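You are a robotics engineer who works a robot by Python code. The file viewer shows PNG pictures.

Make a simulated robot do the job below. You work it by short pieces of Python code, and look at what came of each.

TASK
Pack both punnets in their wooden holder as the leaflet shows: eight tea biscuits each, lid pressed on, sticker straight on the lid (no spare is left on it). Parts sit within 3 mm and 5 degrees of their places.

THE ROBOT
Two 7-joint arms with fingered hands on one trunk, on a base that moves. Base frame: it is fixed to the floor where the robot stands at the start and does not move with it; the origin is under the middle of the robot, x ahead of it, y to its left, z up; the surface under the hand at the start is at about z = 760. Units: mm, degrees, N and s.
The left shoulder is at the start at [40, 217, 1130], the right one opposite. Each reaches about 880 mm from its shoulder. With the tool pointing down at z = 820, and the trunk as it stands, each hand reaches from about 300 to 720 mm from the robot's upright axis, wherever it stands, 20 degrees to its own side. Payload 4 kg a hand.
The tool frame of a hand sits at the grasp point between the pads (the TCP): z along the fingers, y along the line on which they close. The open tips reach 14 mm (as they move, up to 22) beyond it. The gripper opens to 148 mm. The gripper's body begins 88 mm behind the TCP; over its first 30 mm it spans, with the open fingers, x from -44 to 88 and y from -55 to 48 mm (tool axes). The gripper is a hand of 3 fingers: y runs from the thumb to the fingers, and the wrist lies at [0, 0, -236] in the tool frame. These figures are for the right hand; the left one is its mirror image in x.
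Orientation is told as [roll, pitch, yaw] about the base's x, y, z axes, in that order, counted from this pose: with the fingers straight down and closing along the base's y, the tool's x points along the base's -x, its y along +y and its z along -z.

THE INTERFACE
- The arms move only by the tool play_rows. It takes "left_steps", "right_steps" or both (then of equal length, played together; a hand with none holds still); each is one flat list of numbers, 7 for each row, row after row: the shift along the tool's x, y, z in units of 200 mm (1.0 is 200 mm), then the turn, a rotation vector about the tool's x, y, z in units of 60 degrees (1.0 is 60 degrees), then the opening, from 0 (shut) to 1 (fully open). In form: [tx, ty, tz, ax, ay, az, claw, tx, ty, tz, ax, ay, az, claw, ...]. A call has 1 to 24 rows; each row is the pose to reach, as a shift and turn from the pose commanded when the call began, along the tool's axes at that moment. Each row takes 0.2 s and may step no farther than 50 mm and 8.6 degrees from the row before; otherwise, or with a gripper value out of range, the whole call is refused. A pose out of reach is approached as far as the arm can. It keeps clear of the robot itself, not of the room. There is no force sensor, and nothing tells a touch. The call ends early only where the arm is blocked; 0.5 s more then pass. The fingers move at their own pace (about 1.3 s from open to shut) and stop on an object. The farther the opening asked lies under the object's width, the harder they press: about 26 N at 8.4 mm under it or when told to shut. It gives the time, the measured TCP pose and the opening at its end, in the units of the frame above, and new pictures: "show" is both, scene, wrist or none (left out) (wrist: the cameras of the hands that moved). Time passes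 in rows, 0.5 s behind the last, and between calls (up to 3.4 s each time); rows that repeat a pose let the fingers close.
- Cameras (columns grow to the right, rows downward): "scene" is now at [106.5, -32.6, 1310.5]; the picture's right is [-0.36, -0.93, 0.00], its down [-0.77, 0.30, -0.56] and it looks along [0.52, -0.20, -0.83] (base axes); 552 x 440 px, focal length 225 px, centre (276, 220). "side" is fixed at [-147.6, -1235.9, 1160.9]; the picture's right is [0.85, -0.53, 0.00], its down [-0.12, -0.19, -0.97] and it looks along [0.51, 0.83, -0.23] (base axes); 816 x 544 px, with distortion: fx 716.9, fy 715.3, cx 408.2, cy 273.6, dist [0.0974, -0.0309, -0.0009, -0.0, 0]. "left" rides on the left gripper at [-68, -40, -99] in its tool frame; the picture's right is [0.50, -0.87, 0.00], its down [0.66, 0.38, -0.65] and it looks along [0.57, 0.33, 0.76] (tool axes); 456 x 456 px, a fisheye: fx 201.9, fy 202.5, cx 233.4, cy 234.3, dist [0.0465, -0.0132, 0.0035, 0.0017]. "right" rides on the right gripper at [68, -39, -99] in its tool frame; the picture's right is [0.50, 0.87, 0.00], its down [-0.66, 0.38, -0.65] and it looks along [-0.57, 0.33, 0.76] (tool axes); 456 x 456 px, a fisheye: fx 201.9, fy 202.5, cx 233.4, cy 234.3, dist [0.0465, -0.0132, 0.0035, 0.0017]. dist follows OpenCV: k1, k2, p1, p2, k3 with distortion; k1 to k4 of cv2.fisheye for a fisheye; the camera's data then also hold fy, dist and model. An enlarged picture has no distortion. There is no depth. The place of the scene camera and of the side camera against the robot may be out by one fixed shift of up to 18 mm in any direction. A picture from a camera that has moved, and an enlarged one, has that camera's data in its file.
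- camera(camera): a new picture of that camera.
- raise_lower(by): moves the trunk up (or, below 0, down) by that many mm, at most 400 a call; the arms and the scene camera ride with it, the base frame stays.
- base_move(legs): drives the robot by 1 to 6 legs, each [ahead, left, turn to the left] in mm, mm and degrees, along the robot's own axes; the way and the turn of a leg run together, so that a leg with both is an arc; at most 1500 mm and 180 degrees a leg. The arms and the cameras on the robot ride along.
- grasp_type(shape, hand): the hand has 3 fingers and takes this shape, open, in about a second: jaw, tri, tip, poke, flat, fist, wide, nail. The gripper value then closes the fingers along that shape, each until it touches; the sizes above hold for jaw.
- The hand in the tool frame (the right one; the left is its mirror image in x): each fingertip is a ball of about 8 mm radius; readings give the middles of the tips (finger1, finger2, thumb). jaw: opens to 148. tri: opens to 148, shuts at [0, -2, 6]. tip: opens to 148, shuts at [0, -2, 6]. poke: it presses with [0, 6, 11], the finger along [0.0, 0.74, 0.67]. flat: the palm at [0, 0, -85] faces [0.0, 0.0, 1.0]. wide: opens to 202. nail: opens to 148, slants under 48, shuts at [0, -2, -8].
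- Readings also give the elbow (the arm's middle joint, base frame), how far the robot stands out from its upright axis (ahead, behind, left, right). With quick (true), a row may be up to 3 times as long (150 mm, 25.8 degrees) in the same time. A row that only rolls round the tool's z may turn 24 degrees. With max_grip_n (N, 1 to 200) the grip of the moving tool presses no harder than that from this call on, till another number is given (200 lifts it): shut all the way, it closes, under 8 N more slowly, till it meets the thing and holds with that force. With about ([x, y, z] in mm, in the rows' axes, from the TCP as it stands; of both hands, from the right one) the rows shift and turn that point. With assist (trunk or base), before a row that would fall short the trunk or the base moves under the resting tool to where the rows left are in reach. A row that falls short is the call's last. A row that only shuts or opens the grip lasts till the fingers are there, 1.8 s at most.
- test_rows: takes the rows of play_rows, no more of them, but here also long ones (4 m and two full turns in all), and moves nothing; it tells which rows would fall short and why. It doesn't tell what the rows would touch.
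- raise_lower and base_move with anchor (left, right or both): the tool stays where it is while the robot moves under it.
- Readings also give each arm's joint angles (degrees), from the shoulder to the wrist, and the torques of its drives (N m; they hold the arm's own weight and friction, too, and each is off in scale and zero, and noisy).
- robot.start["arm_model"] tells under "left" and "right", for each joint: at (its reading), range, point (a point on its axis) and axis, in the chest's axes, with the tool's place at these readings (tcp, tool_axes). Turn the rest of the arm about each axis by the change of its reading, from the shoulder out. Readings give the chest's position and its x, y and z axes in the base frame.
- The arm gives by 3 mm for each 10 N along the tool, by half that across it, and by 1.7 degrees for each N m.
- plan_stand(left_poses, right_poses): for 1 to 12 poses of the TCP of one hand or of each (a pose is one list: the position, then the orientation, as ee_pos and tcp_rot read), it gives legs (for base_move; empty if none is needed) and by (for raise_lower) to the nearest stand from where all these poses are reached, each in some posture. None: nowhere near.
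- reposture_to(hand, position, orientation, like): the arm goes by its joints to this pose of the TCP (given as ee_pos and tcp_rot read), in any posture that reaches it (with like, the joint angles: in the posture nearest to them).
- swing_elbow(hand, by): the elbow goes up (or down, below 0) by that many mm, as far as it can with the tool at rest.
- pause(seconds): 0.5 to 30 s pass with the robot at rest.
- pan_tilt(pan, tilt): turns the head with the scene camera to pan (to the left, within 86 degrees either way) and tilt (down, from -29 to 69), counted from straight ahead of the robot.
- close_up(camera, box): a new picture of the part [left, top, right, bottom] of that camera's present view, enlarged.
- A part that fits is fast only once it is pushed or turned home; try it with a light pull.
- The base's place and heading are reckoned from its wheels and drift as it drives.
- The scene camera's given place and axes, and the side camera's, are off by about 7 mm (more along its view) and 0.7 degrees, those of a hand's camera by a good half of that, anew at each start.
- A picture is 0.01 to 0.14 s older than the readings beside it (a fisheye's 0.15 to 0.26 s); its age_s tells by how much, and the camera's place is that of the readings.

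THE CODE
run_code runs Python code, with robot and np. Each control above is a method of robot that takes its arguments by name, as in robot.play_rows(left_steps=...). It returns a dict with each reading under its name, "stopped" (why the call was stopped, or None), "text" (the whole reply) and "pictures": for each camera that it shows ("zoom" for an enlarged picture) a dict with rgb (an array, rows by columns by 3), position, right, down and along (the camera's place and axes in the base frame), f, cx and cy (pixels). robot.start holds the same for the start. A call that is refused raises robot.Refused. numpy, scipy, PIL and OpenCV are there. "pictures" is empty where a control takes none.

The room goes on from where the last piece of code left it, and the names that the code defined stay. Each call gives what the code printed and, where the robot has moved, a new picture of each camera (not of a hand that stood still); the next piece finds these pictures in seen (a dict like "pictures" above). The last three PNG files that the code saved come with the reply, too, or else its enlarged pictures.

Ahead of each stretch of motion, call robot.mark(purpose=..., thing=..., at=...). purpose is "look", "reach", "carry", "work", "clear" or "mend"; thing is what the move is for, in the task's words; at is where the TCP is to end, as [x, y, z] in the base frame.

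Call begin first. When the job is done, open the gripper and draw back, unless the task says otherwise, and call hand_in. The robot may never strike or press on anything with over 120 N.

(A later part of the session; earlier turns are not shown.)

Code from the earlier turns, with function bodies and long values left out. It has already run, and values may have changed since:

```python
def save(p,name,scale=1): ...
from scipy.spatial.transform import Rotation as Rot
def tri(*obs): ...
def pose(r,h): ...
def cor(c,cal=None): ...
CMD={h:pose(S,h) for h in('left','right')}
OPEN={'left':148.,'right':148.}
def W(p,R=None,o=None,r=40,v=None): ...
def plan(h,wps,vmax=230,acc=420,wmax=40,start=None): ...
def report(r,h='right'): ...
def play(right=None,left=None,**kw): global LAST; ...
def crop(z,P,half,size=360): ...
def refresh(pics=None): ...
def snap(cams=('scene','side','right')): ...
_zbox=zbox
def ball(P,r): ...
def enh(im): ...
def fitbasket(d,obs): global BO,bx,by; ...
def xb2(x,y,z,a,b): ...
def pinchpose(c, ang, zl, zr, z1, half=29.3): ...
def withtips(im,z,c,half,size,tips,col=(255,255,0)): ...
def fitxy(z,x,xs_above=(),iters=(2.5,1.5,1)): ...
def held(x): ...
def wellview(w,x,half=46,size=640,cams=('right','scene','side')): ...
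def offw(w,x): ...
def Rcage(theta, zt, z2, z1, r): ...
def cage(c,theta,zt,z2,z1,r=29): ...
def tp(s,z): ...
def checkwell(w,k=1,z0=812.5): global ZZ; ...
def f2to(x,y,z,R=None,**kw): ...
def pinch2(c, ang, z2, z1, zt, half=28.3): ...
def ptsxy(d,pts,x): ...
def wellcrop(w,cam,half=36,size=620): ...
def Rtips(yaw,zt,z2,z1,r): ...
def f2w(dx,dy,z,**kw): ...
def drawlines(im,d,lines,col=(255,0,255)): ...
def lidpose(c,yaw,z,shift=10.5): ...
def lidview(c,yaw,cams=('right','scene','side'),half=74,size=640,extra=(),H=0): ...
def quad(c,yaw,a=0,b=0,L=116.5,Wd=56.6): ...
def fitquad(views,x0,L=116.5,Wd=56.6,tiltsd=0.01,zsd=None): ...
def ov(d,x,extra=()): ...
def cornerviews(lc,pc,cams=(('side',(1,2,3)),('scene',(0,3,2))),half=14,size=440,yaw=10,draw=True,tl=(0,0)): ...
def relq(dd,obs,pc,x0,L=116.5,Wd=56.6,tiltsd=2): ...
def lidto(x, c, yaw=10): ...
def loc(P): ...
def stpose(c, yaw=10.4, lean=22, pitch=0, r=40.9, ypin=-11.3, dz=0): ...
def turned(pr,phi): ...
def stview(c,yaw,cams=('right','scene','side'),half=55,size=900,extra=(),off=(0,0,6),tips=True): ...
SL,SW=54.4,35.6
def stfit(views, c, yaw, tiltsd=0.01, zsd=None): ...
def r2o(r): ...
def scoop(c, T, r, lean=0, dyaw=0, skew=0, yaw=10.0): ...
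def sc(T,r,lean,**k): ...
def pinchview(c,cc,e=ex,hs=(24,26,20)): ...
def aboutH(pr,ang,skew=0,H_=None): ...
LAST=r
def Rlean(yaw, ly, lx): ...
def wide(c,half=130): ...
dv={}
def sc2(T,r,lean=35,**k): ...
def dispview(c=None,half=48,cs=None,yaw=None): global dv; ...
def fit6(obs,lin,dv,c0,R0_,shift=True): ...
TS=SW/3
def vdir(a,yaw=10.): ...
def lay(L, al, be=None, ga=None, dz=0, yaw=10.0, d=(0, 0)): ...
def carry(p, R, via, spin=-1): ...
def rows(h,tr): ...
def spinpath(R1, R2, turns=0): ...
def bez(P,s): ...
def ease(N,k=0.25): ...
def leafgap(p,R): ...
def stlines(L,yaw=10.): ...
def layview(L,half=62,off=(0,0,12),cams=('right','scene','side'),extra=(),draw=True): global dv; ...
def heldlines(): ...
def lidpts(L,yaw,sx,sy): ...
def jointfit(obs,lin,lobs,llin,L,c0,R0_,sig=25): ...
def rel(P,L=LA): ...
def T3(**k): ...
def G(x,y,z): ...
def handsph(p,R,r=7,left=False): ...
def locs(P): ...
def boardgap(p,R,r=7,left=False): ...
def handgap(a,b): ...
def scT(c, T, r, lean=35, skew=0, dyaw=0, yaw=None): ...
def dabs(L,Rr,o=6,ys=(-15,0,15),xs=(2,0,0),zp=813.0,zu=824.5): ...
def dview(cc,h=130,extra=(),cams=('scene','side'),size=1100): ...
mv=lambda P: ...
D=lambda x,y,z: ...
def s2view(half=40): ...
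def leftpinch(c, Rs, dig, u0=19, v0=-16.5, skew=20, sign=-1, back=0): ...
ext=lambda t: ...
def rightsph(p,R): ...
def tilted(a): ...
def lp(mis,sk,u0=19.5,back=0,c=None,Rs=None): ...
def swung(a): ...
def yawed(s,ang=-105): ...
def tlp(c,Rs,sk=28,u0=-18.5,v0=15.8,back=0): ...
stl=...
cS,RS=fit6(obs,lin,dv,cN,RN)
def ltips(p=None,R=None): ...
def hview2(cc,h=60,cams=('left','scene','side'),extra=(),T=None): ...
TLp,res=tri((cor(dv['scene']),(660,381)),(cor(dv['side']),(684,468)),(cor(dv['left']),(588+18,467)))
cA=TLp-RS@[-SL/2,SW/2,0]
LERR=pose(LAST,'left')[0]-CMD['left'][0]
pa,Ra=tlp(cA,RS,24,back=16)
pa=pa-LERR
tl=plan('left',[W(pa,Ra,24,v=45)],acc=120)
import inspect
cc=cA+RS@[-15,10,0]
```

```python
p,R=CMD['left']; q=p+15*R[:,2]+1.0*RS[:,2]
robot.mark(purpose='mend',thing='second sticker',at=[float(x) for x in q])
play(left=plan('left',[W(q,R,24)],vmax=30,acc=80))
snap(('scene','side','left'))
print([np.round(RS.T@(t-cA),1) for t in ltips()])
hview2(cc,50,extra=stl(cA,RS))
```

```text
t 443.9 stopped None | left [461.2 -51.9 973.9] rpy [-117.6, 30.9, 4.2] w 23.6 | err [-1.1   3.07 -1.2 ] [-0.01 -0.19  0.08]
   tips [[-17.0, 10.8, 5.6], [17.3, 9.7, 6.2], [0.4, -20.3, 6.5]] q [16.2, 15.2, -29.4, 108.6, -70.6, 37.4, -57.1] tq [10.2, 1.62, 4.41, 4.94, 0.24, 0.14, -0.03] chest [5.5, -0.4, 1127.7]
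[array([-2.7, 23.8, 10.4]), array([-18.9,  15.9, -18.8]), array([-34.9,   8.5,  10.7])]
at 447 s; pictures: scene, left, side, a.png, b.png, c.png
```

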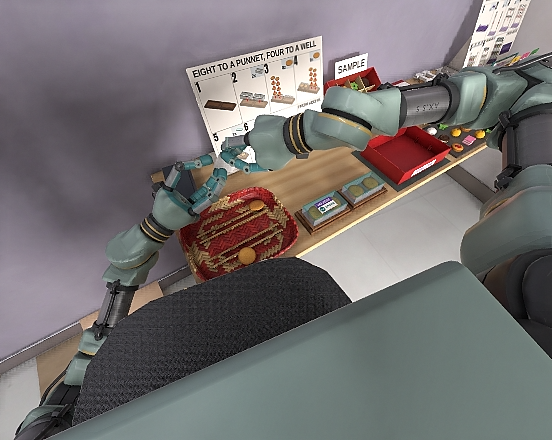

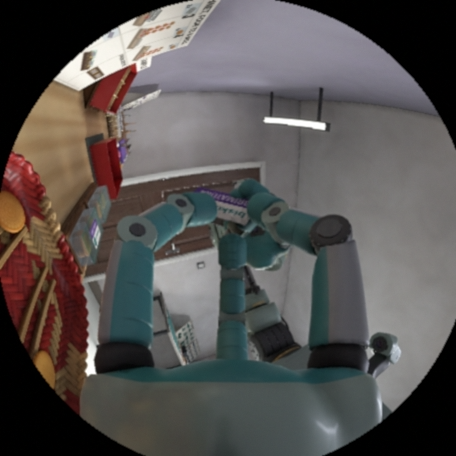

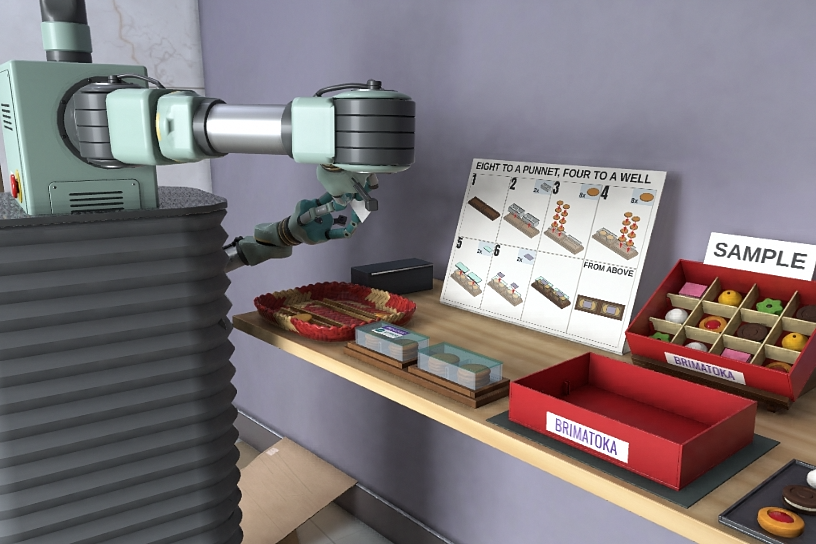

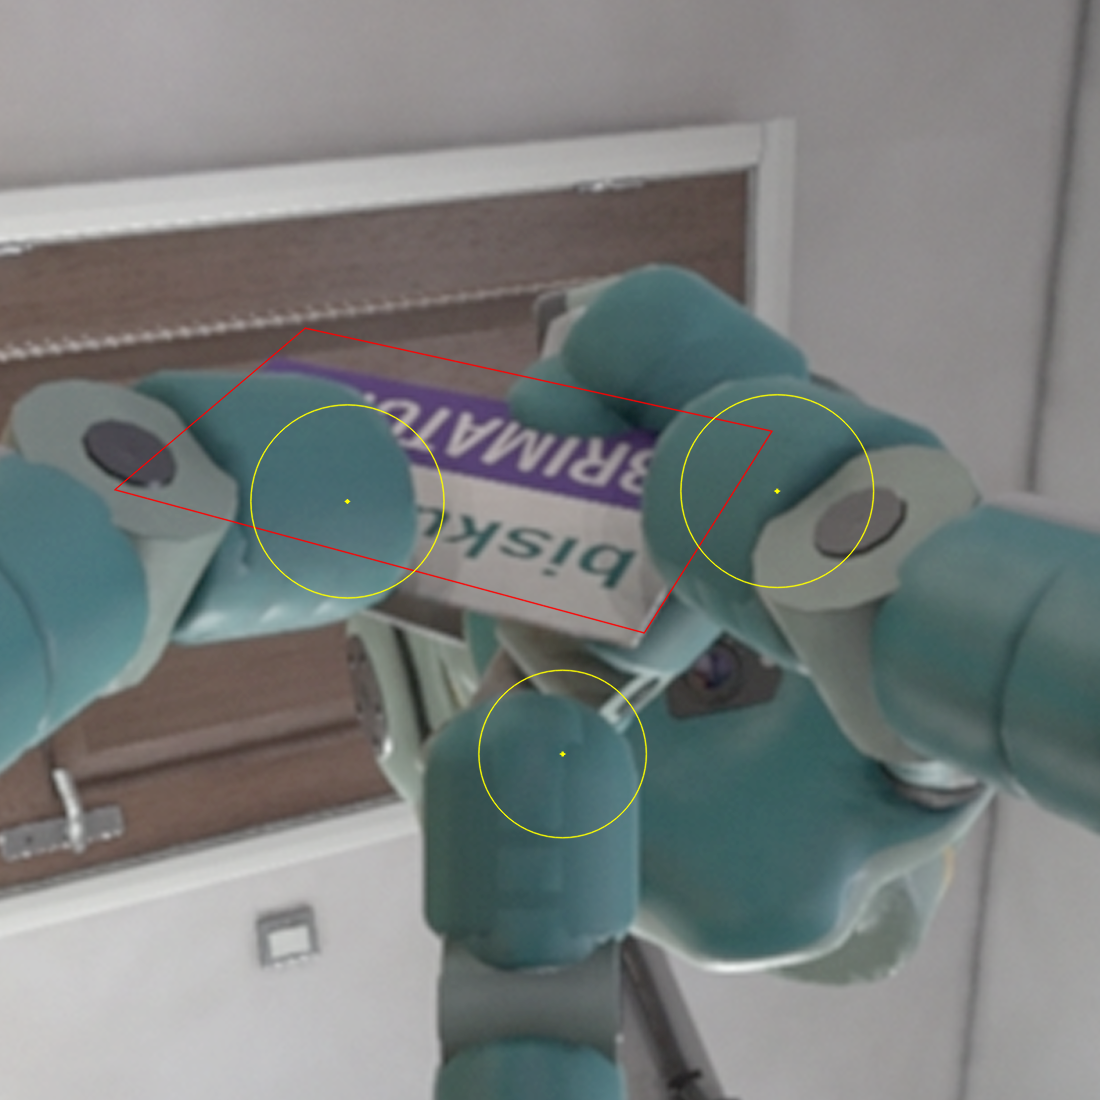

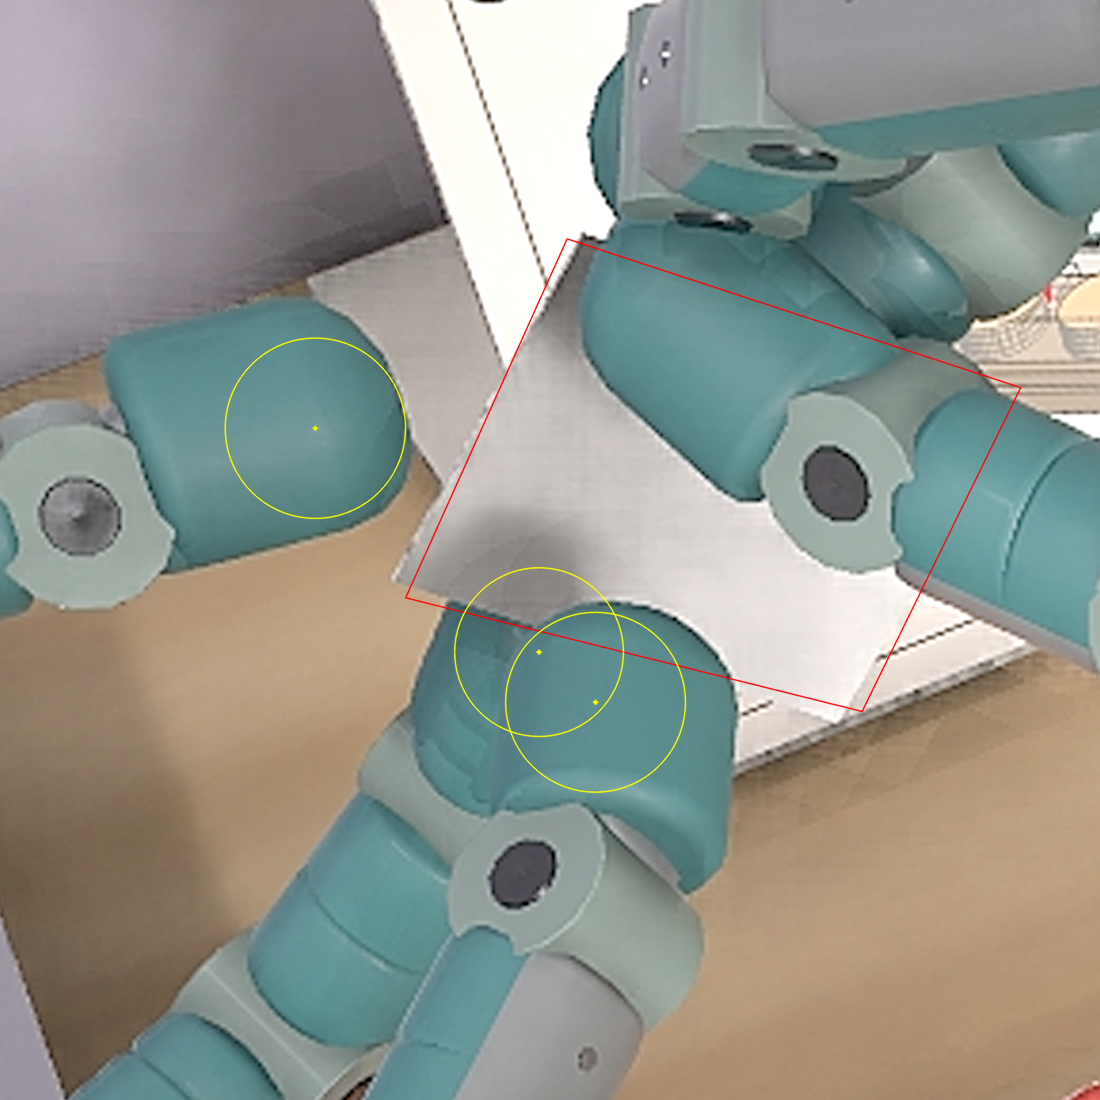

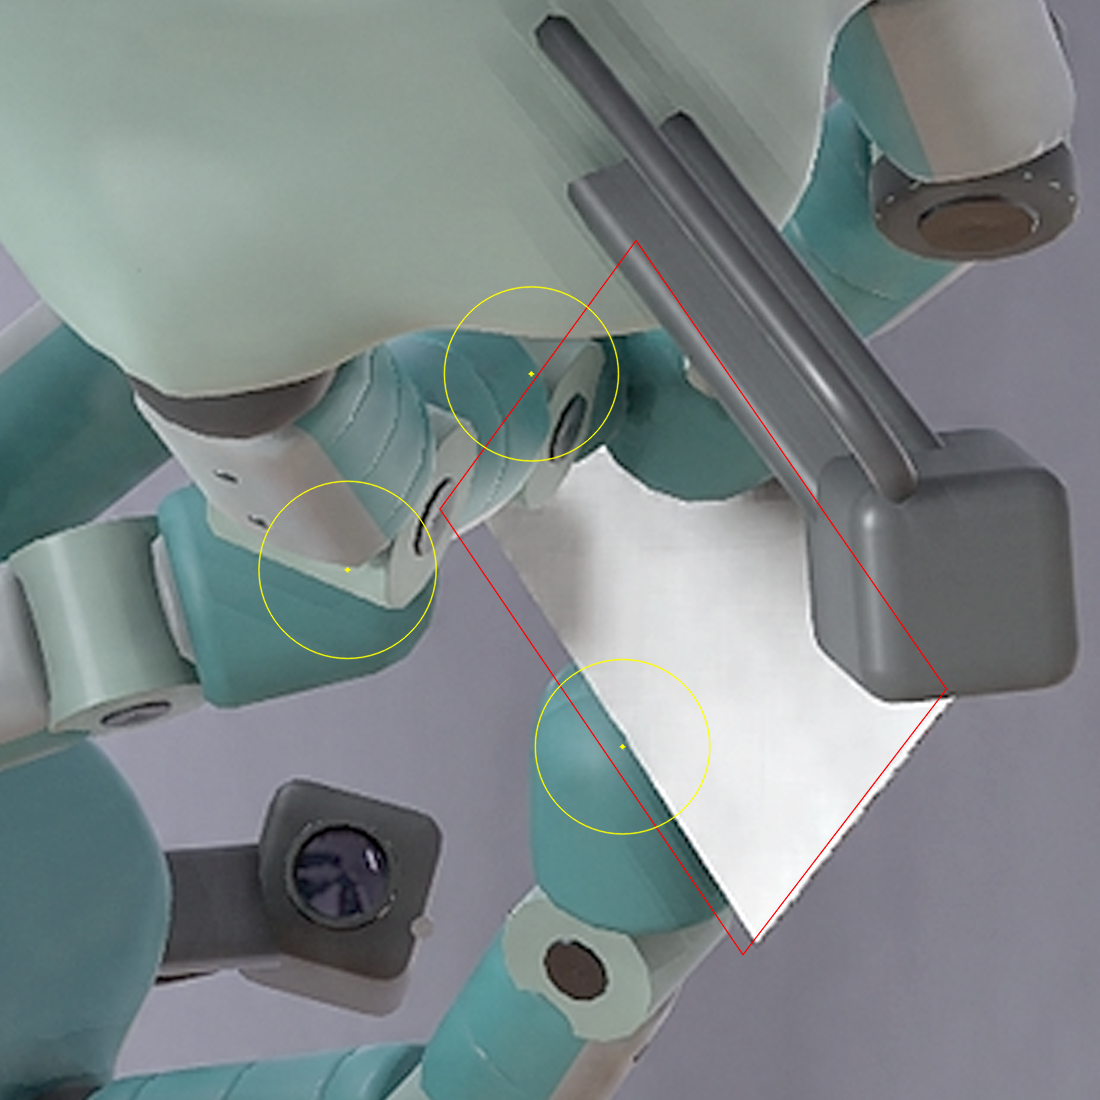

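```python
p,R=CMD['left']
robot.mark(purpose='mend',thing='second sticker',at=[float(x) for x in p])
play(left=[(p,R,o) for o in (20,16,12,8,4,0,0)],max_grip_n=12)
snap(('scene','side','left'))
print([np.round(RS.T@(t-cA),1) for t in ltips()])
hview2(cc,50,extra=stl(cA,RS))
```

```text
t 451.3 stopped None | left [461.1 -51.7 973.8] rpy [-117.6, 30.9, 4.2] w 7.8 | err [-1.2   3.27 -1.3 ] [-0.01 -0.19  0.08]
   tips [[-5.4, 2.8, 2.9], [6.0, 3.4, 3.8], [-0.3, -8.2, 4.1]] q [16.2, 15.2, -29.4, 108.6, -70.6, 37.4, -57.1] tq [9.96, 2.41, 3.66, 4.34, 0.18, -0.01, 0.0] chest [5.5, -0.4, 1127.7]
[array([-15.5,  21.3,   4.3]), array([-19.9,  18.4,  -5.9]), array([-26.1,  15.3,   5.3])]
at 451 s; pictures: scene, left, side, a.png, b.png, c.png
```

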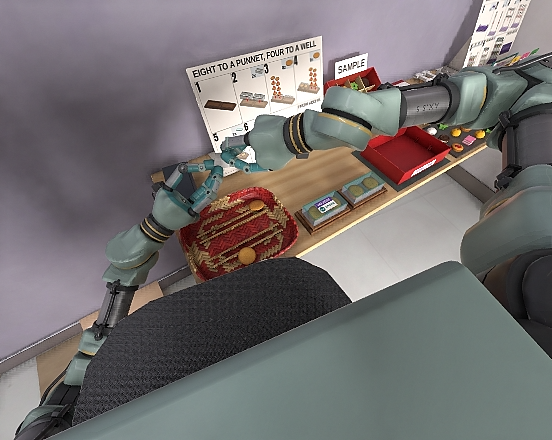

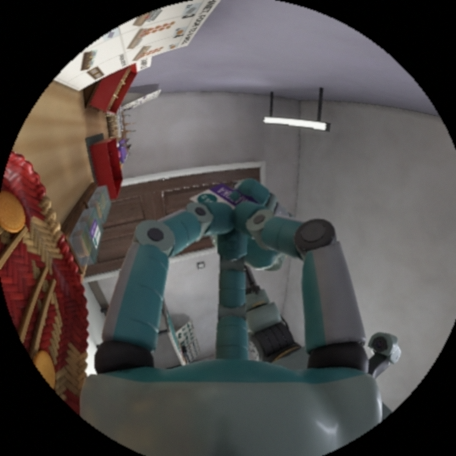

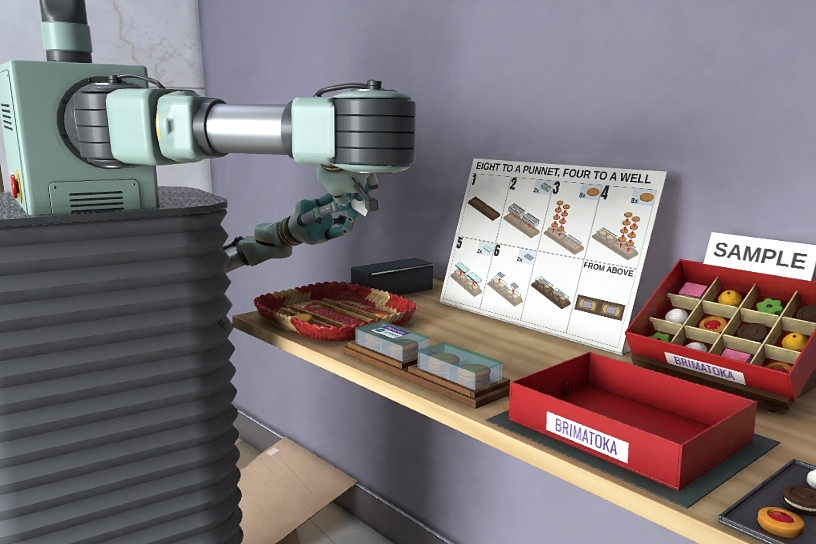

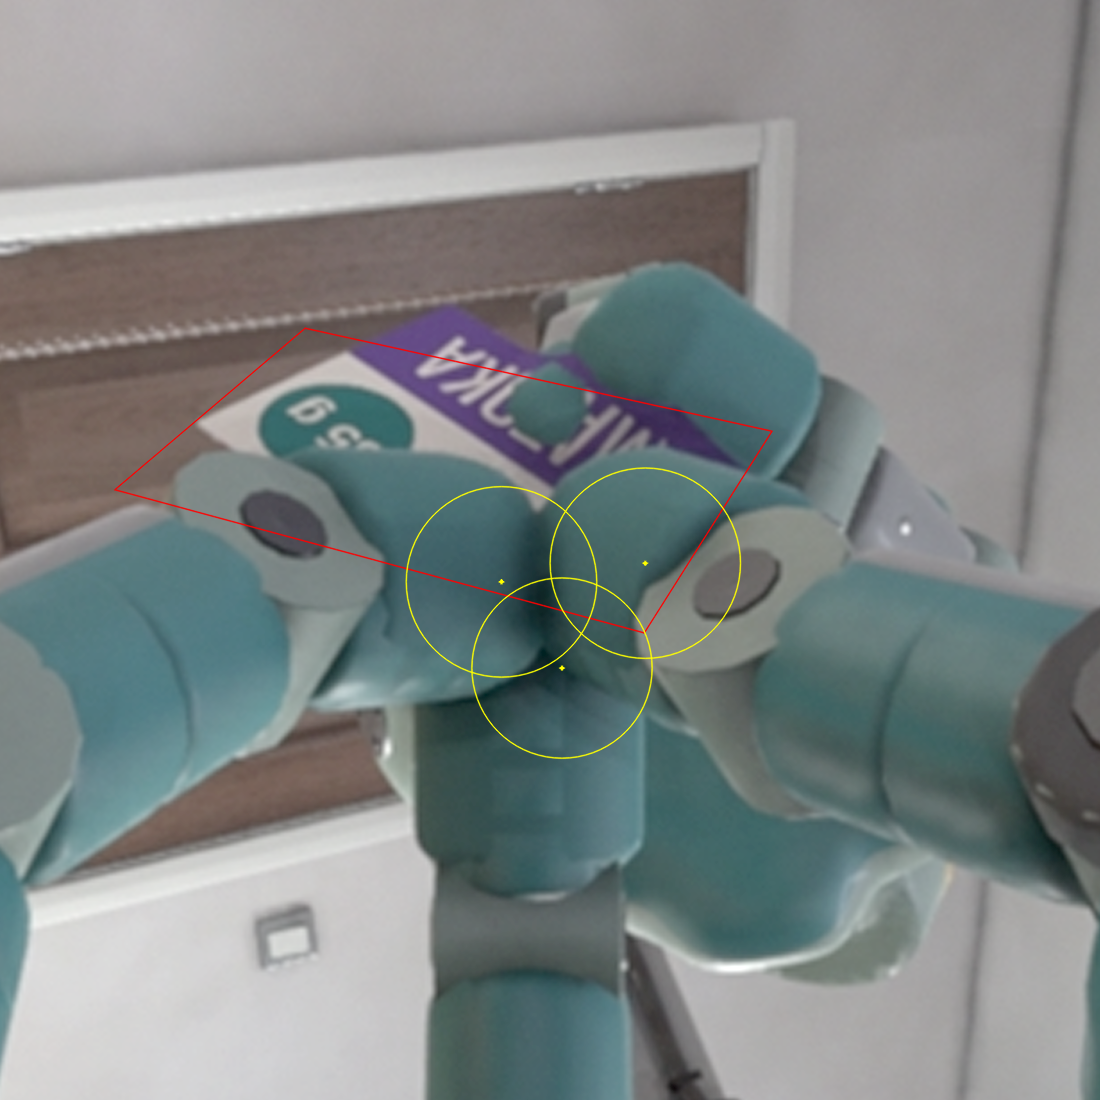

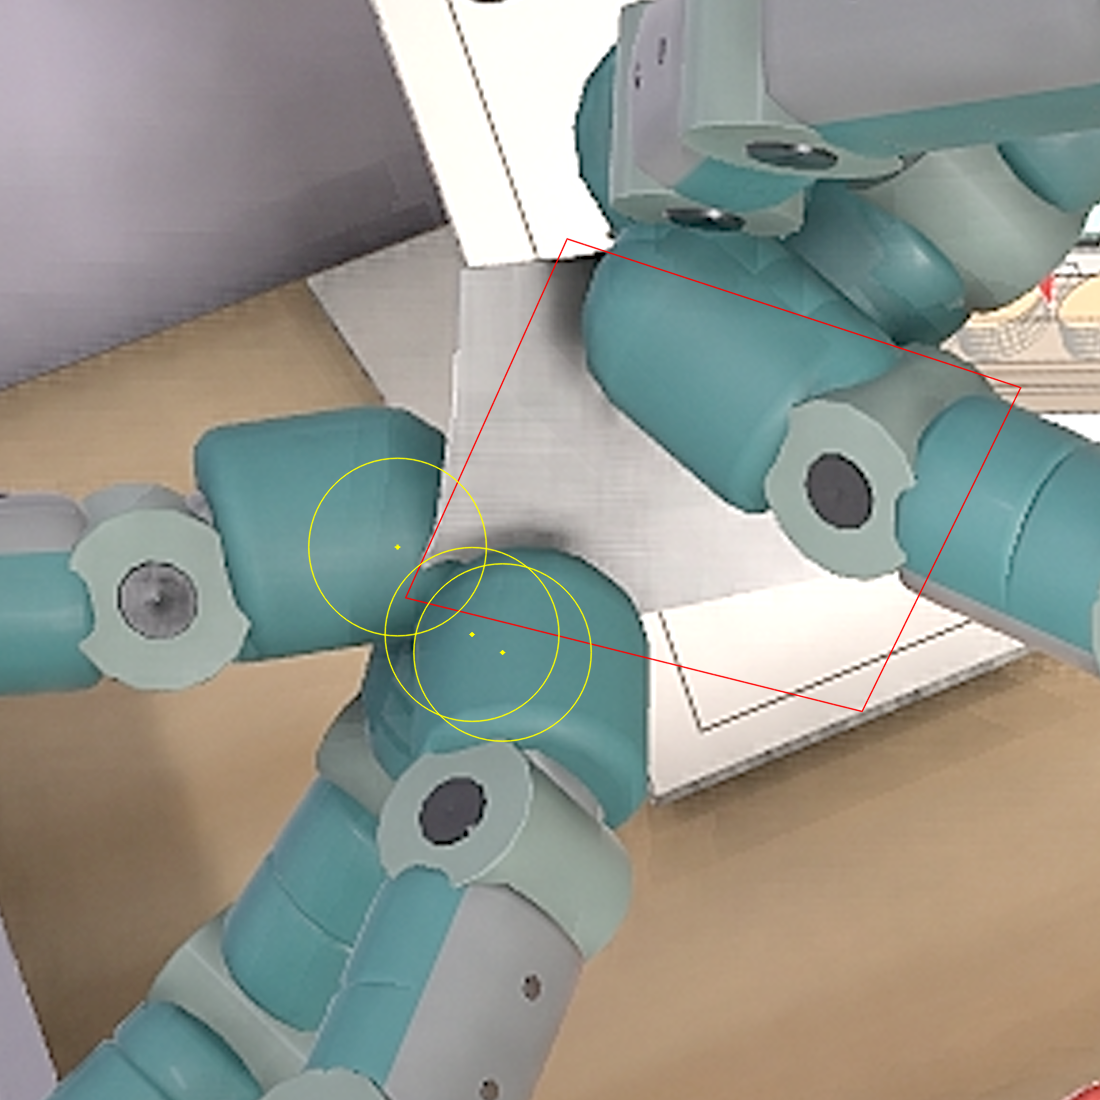

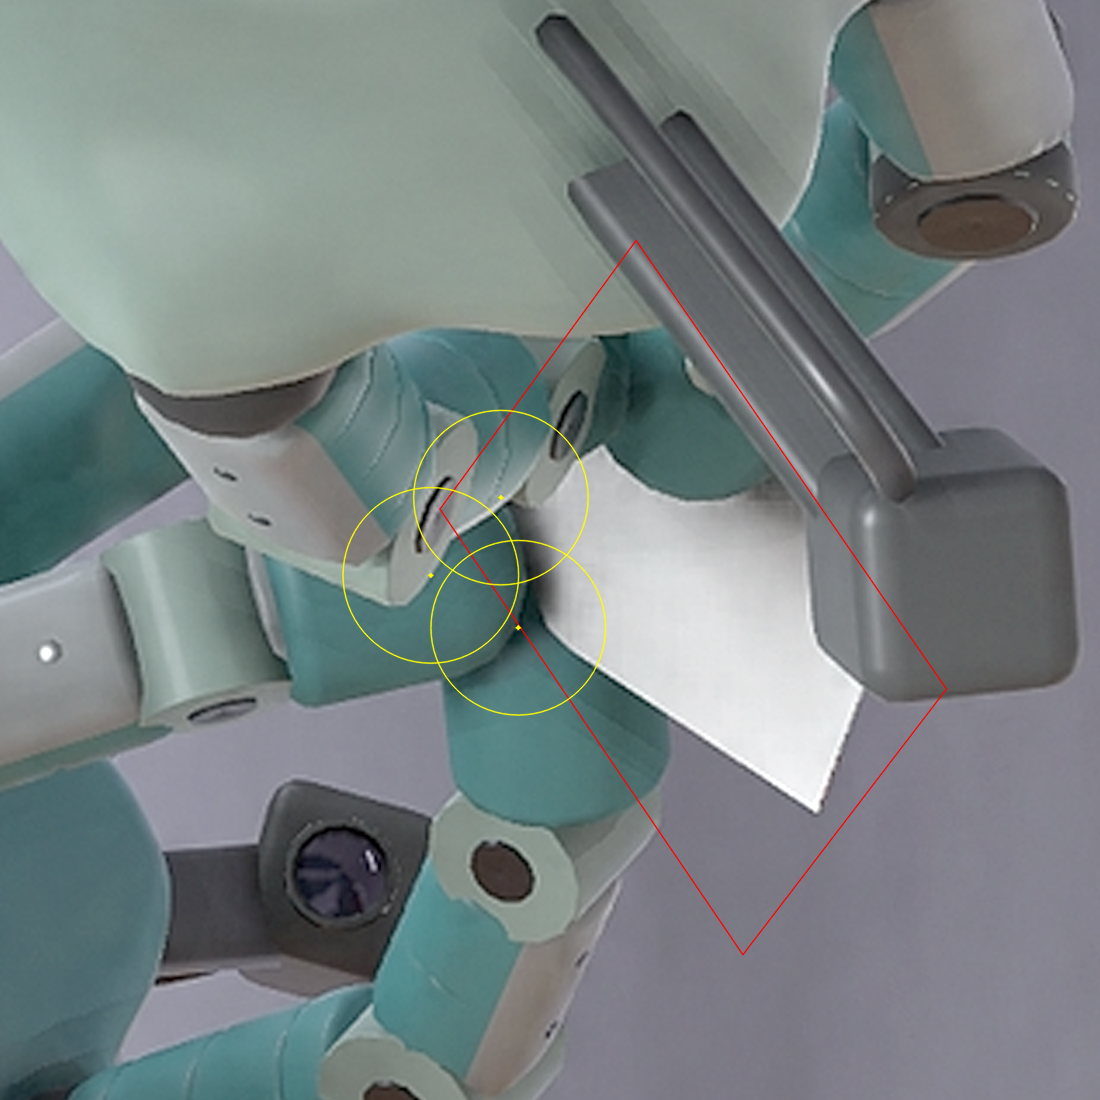

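```python
snap(('scene','side','left'))
pic=robot.camera(camera='right')['pictures']['right']; refresh({'right':pic})
cp=ltips().mean(0)+RS@[5,-10,0]
ims=[]
for cam in ('left','scene','side','right'):
    z=_zbox(cam,ball(cp,52),3); d=crop(z,cp,42,900); dv[cam]=d; ims.append(enh(d['rgb']).copy())
save(ims[0],'a.png'); save(np.hstack([ims[1],ims[2]]),'b.png'); save(ims[3],'c.png')
r=robot.test_rows(left_steps=[0,0,0,0,0,0,0]); print(r['text'][:600])
```

```text
every row is in reach
left fingertips at the last pose, as now bent (base frame): [[466.0, -56.0, 970.0], [455.0, -58.0, 975.0], [466.0, -52.0, 981.0]]
at 451 s; pictures: scene, side, a.png, b.png, c.png
```

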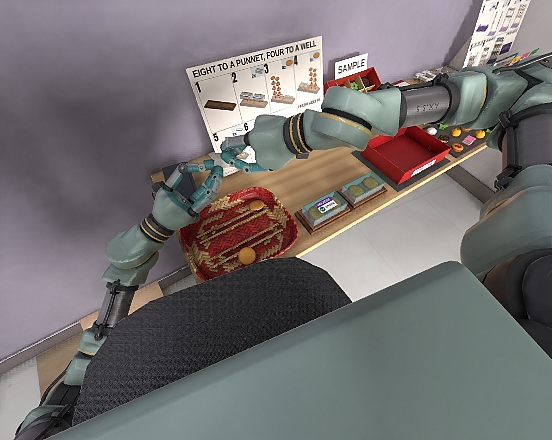

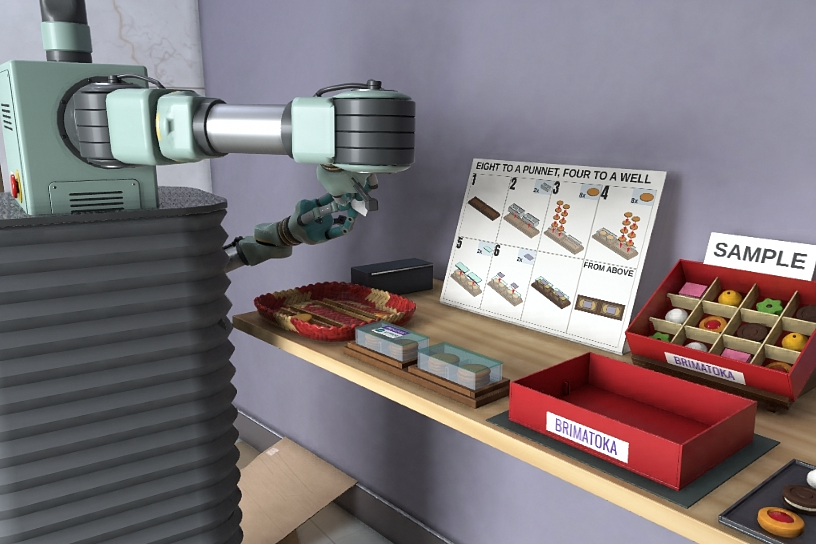

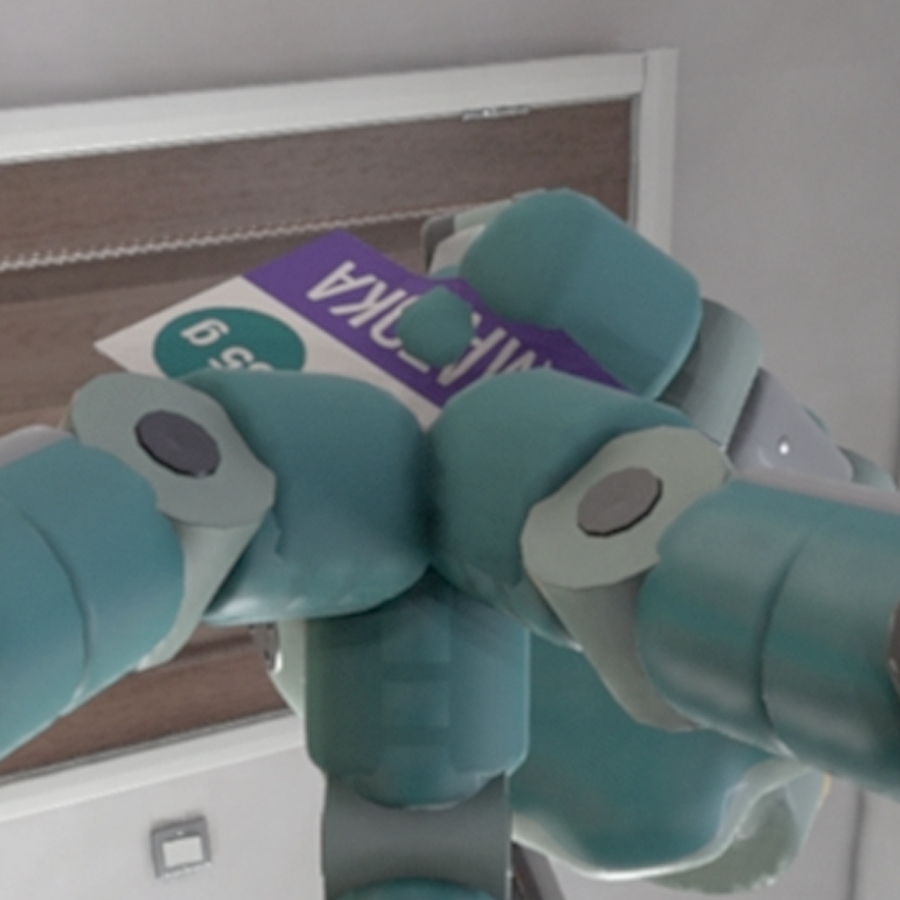

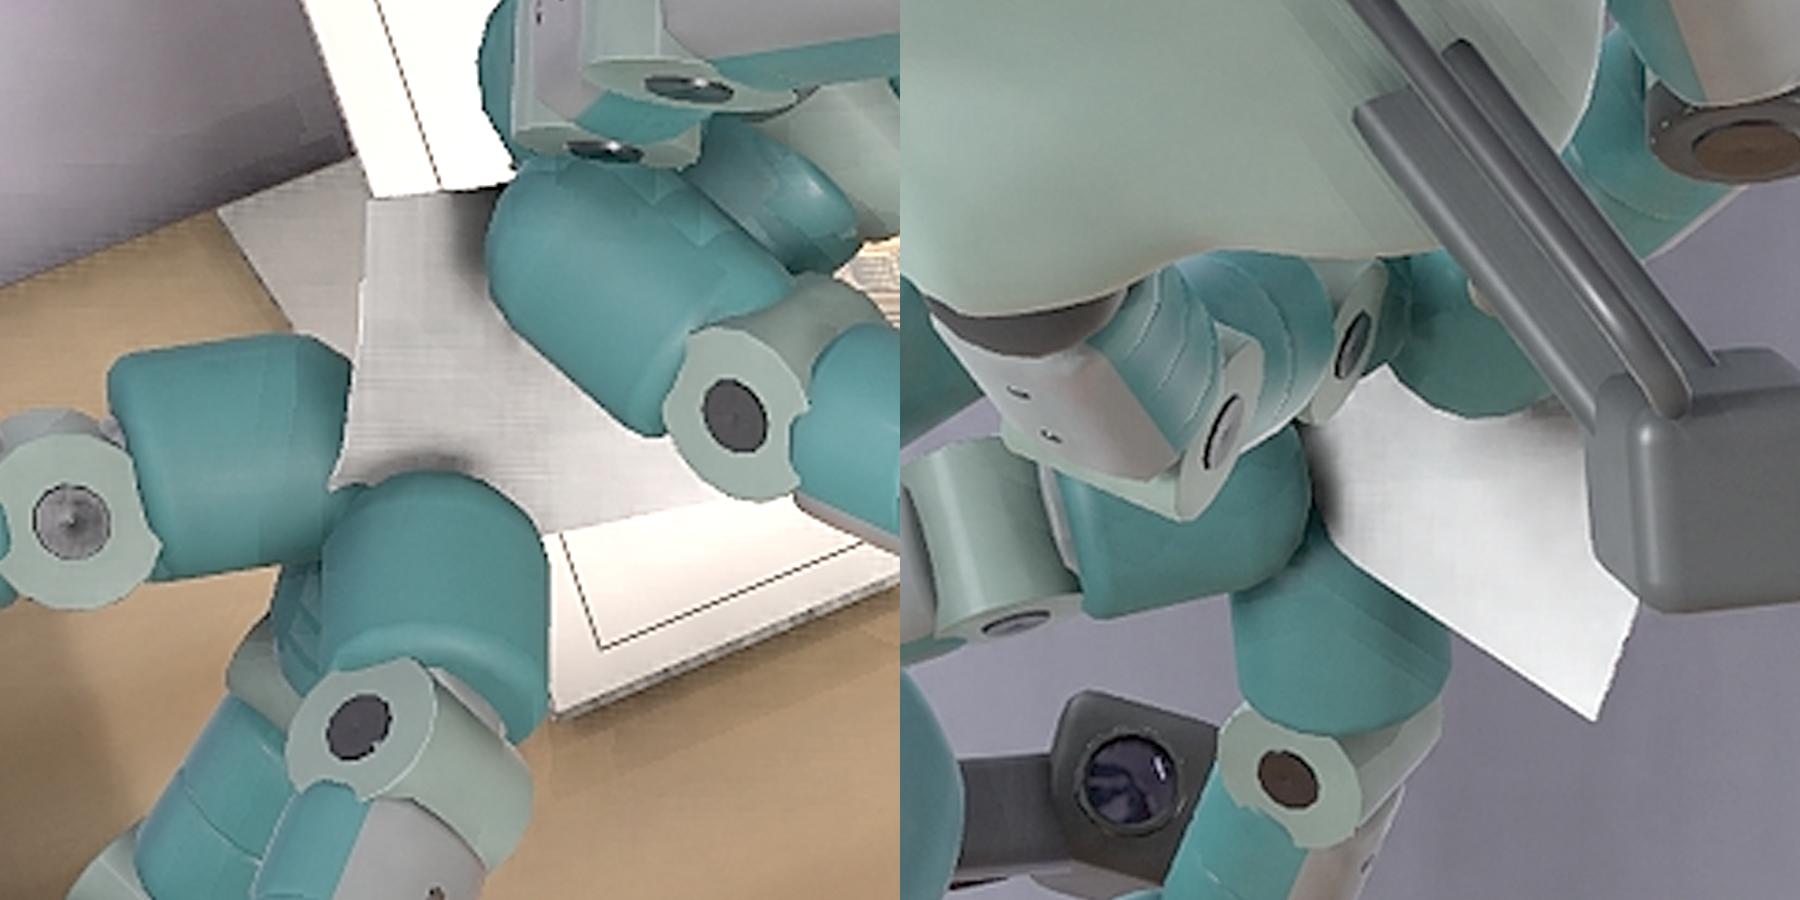

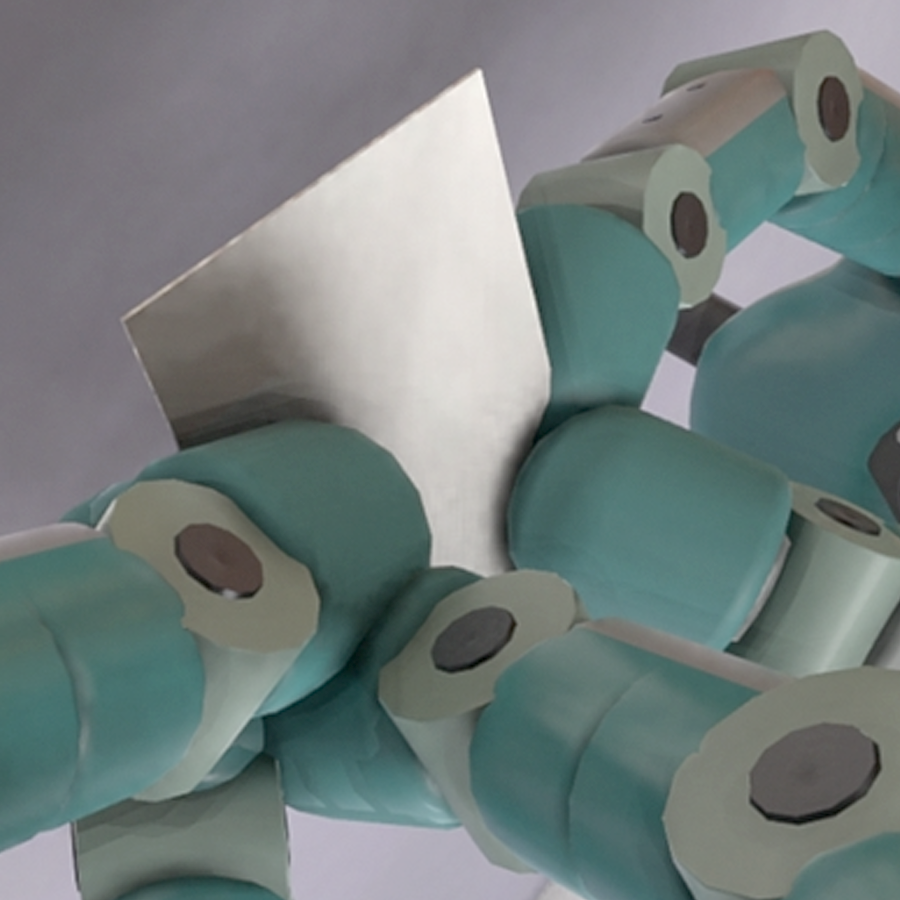

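```python
obs=[('left',(1,-1),(338,229)),('left',(1,1),(94,346)),('left',(1,None),(245,278)),('right',(1,1),(480,68)),('right',(1,-1),(123,320)),('scene',(-1,-1),(370,199)),('side',(1,1),(692,720))]
obs=[(k,s,np.array(u,float)) for k,s,u in obs]
lin=[('right',(1,1),(-1,1),(550,372)),('right',(1,-1),(-1,-1),(177,440)),('scene',(1,1),(-1,1),(545,533)),('scene',(1,1),(-1,1),(720,500)),('side',(1,1),(-1,1),(450,565)),('side',(1,1),(1,-1),(738,600)),('scene',(-1,-1),(1,-1),(490,187)),('scene',(-1,-1),(-1,1),(352,380))]
lin=[(k,a,b,np.array(u,float)) for k,a,b,u in lin]
cB,RB=fit6(obs,lin,dv,cA,RS)
print(cB,RB, np.degrees(Rot.from_matrix(RS.T@RB).as_rotvec()))
print('left tips',[np.round(RB.T@(t-cB),1) for t in ltips()])
pr,Rr_=pose(LAST,'right'); print('right tips',[np.round(RB.T@(pr+Rr_@np.array(t)-cB),1) for t in LAST['right_fingertips']],LAST['right_fingertips'])
print('right tips before',[np.round(RS.T@(pr+Rr_@np.array(t)-cA),1) for t in LAST['right_fingertips']])
def tiles(c,Rs): 
    L=[np.array([c+Rs@[u,-SW/2,0],c+Rs@[u,SW/2,0]]) for u in np.linspace(-SL/2,SL/2,4)]+[np.array([c+Rs@[-SL/2,v,0],c+Rs@[SL/2,v,0]]) for v in np.linspace(-SW/2,SW/2,4)]
    return L
ims=[drawlines(enh(dv[k]['rgb']).copy(),dv[k],tiles(cB,RB),(255,0,0)) for k in ('left','scene','side','right')]
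save(np.hstack(ims[:2]),'a.png'); save(np.hstack(ims[2:]),'b.png')
```

```text
res [ 0.1  0.1  0.9  0.7 -0.2 -0.8  0.9 -0.6 -1.  -0.1  0.6  1.2 -0.6  1.5  0.3 -0.8 -1.4 -0.2 -1.4  0.5 -1.  -0.9 -2.6  0.1  1.6  1.4  1.5 -1.5  1.2 -0.6  0.8] vb -2.9355532583771122 shifts [-25.66   0.64  16.39  13.87  14.72 -14.85  11.97  -6.49]
[467.12 -78.   983.98] [[ 0.34 -0.18  0.92]
 [-0.84  0.37  0.39]
 [-0.41 -0.91 -0.03]] [ -0.91  -5.83 -18.43]
left tips [array([-14. ,  21.4,   7.6]), array([-18.2,  17.3,  -2.2]), array([-22. ,  12.4,   9.5])]
right tips [array([ -9.4, -18.9,  -7.4]), array([  3.7, -23.2,   3.4]), array([  3. , -12.7,  -6.2])] [[-11.2, 7.0, 0.7], [-8.7, -9.7, 5.2], [0.8, 0.8, 3.9]]
right tips before [array([-22.5, -18.9, -10.2]), array([-12.5, -26.7,   1.9]), array([ -8.9, -16.9,  -7.8])]
at 451 s; pictures: a.png, b.png
```

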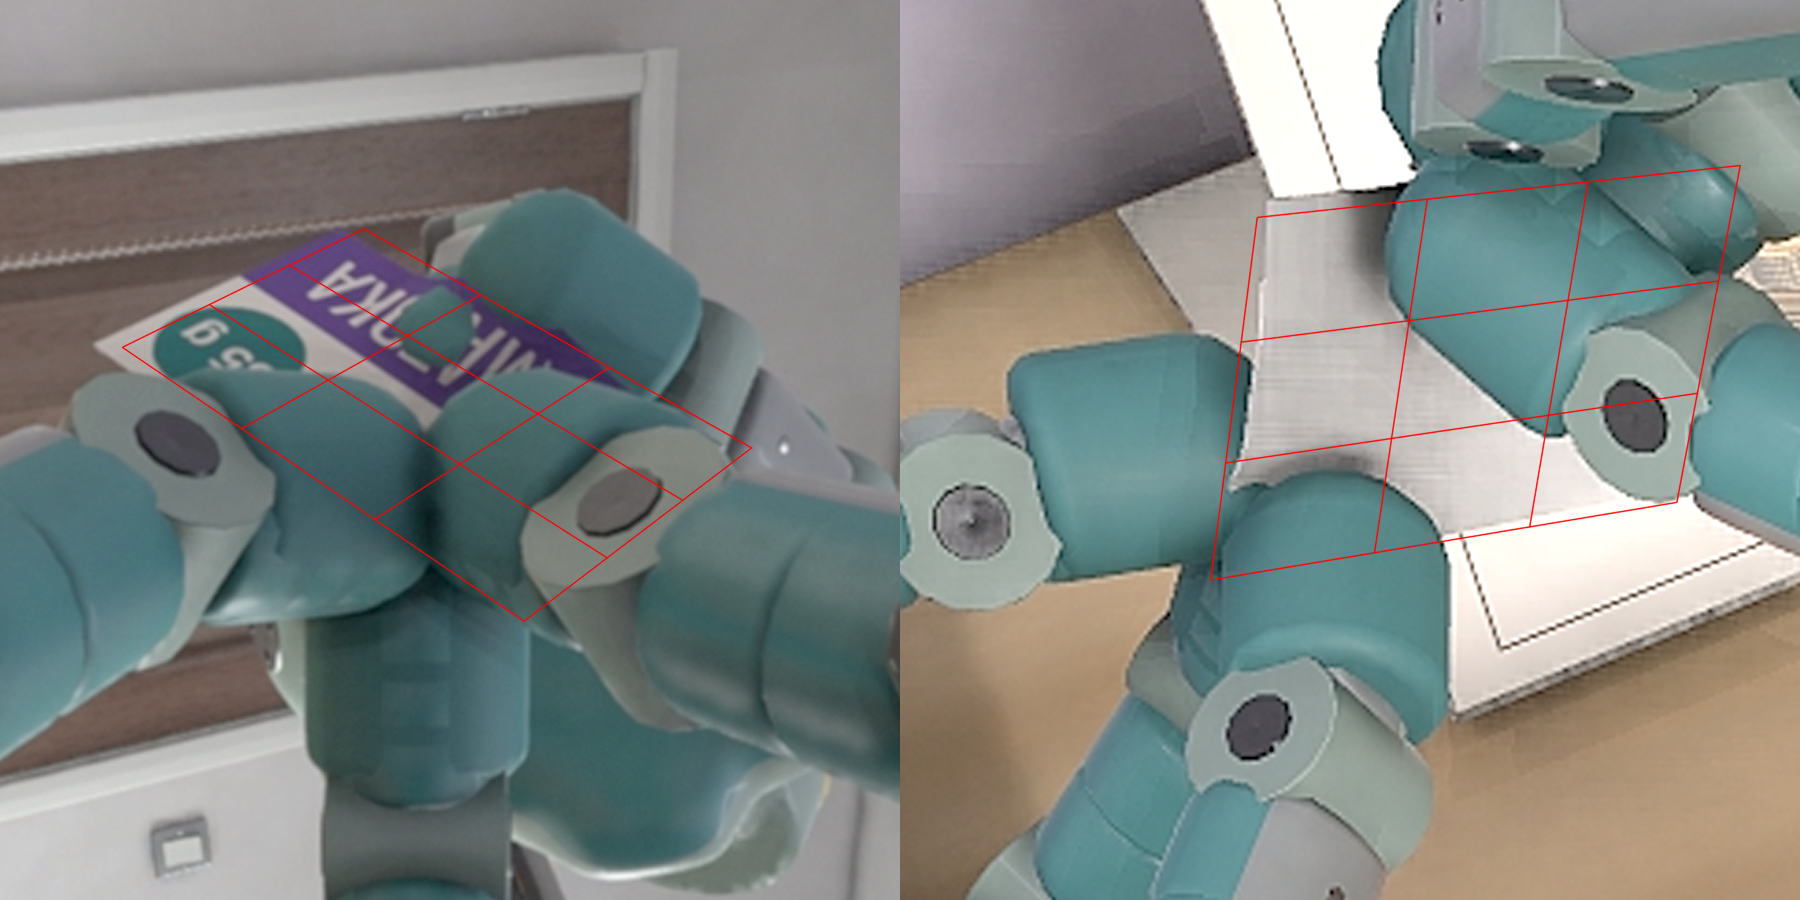

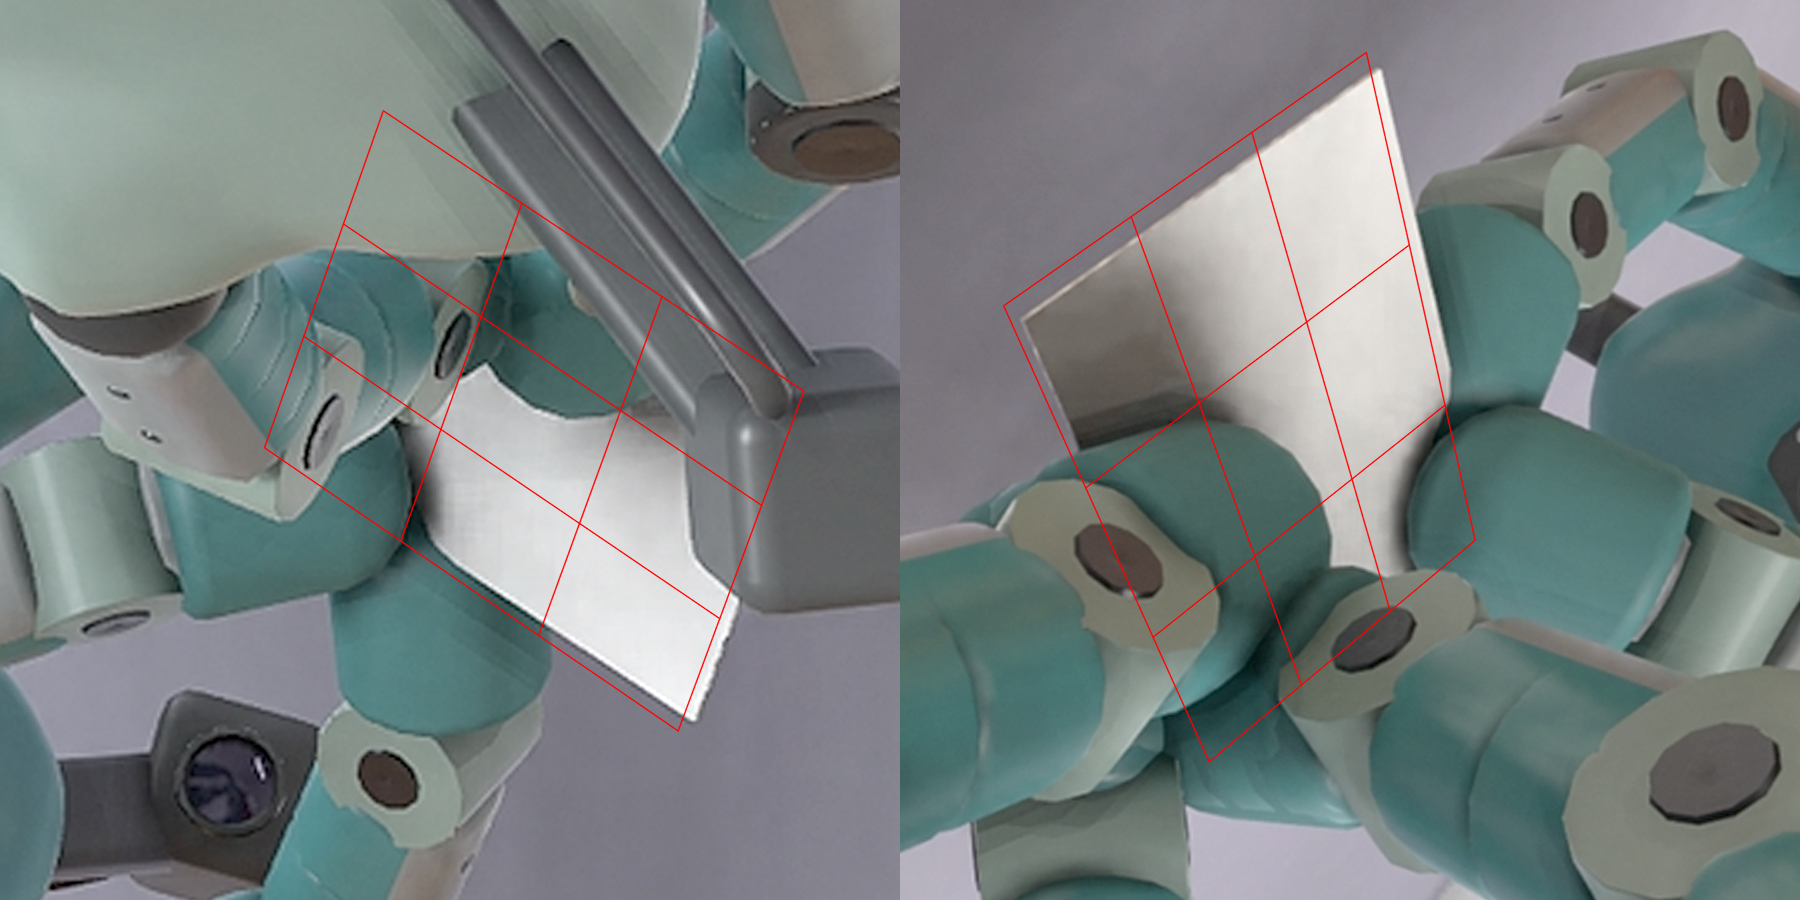

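```python
old={k:dv[k] for k in ('left','scene','side','right')}
LAST=robot.pause(seconds=3); report(LAST,'left'); report(LAST,'right')
ims=[]
for cam in ('left','scene','side','right'):
    refresh({cam:robot.camera(camera=cam)['pictures'][cam]})
    z=_zbox(cam,ball(cp,52),3); d=crop(z,cp,42,900); dv[cam]=d; ims.append(drawlines(enh(d['rgb']).copy(),d,tiles(cB,RB),(255,0,0)))
save(np.hstack(ims[:2]),'a.png'); save(np.hstack(ims[2:]),'b.png')
```

```text
t 454.3 stopped None | left [461.1 -51.7 973.8] rpy [-117.6, 30.9, 4.2] w 8.0 | err [-1.2   3.27 -1.3 ] [-0.01 -0.19  0.08]
   tips [[-5.4, 2.8, 2.9], [6.7, 3.6, 4.6], [-0.3, -8.2, 4.1]] q [16.2, 15.2, -29.4, 108.6, -70.6, 37.4, -57.1] tq [10.71, 2.3, 4.11, 5.01, 0.23, 0.04, -0.05] chest [5.5, -0.4, 1127.7]
t 454.3 stopped None | right [463.3 -90.2 997.3] rpy [-17.1, -57.2, 67.2] w 0.3 | err [-0.29 -0.27  0.39] [0.1  0.17 0.16]
   tips [[-10.9, 5.6, -0.9], [-8.7, -9.7, 5.2], [0.2, 1.8, 3.3]] q [90.4, 58.0, -92.5, 141.3, -151.0, 52.7, 121.5] tq [11.7, -0.55, 5.32, 0.61, -0.51, -0.45, -0.09] chest [5.5, -0.4, 1127.7]
at 454 s; pictures: scene, side, a.png, b.png
```

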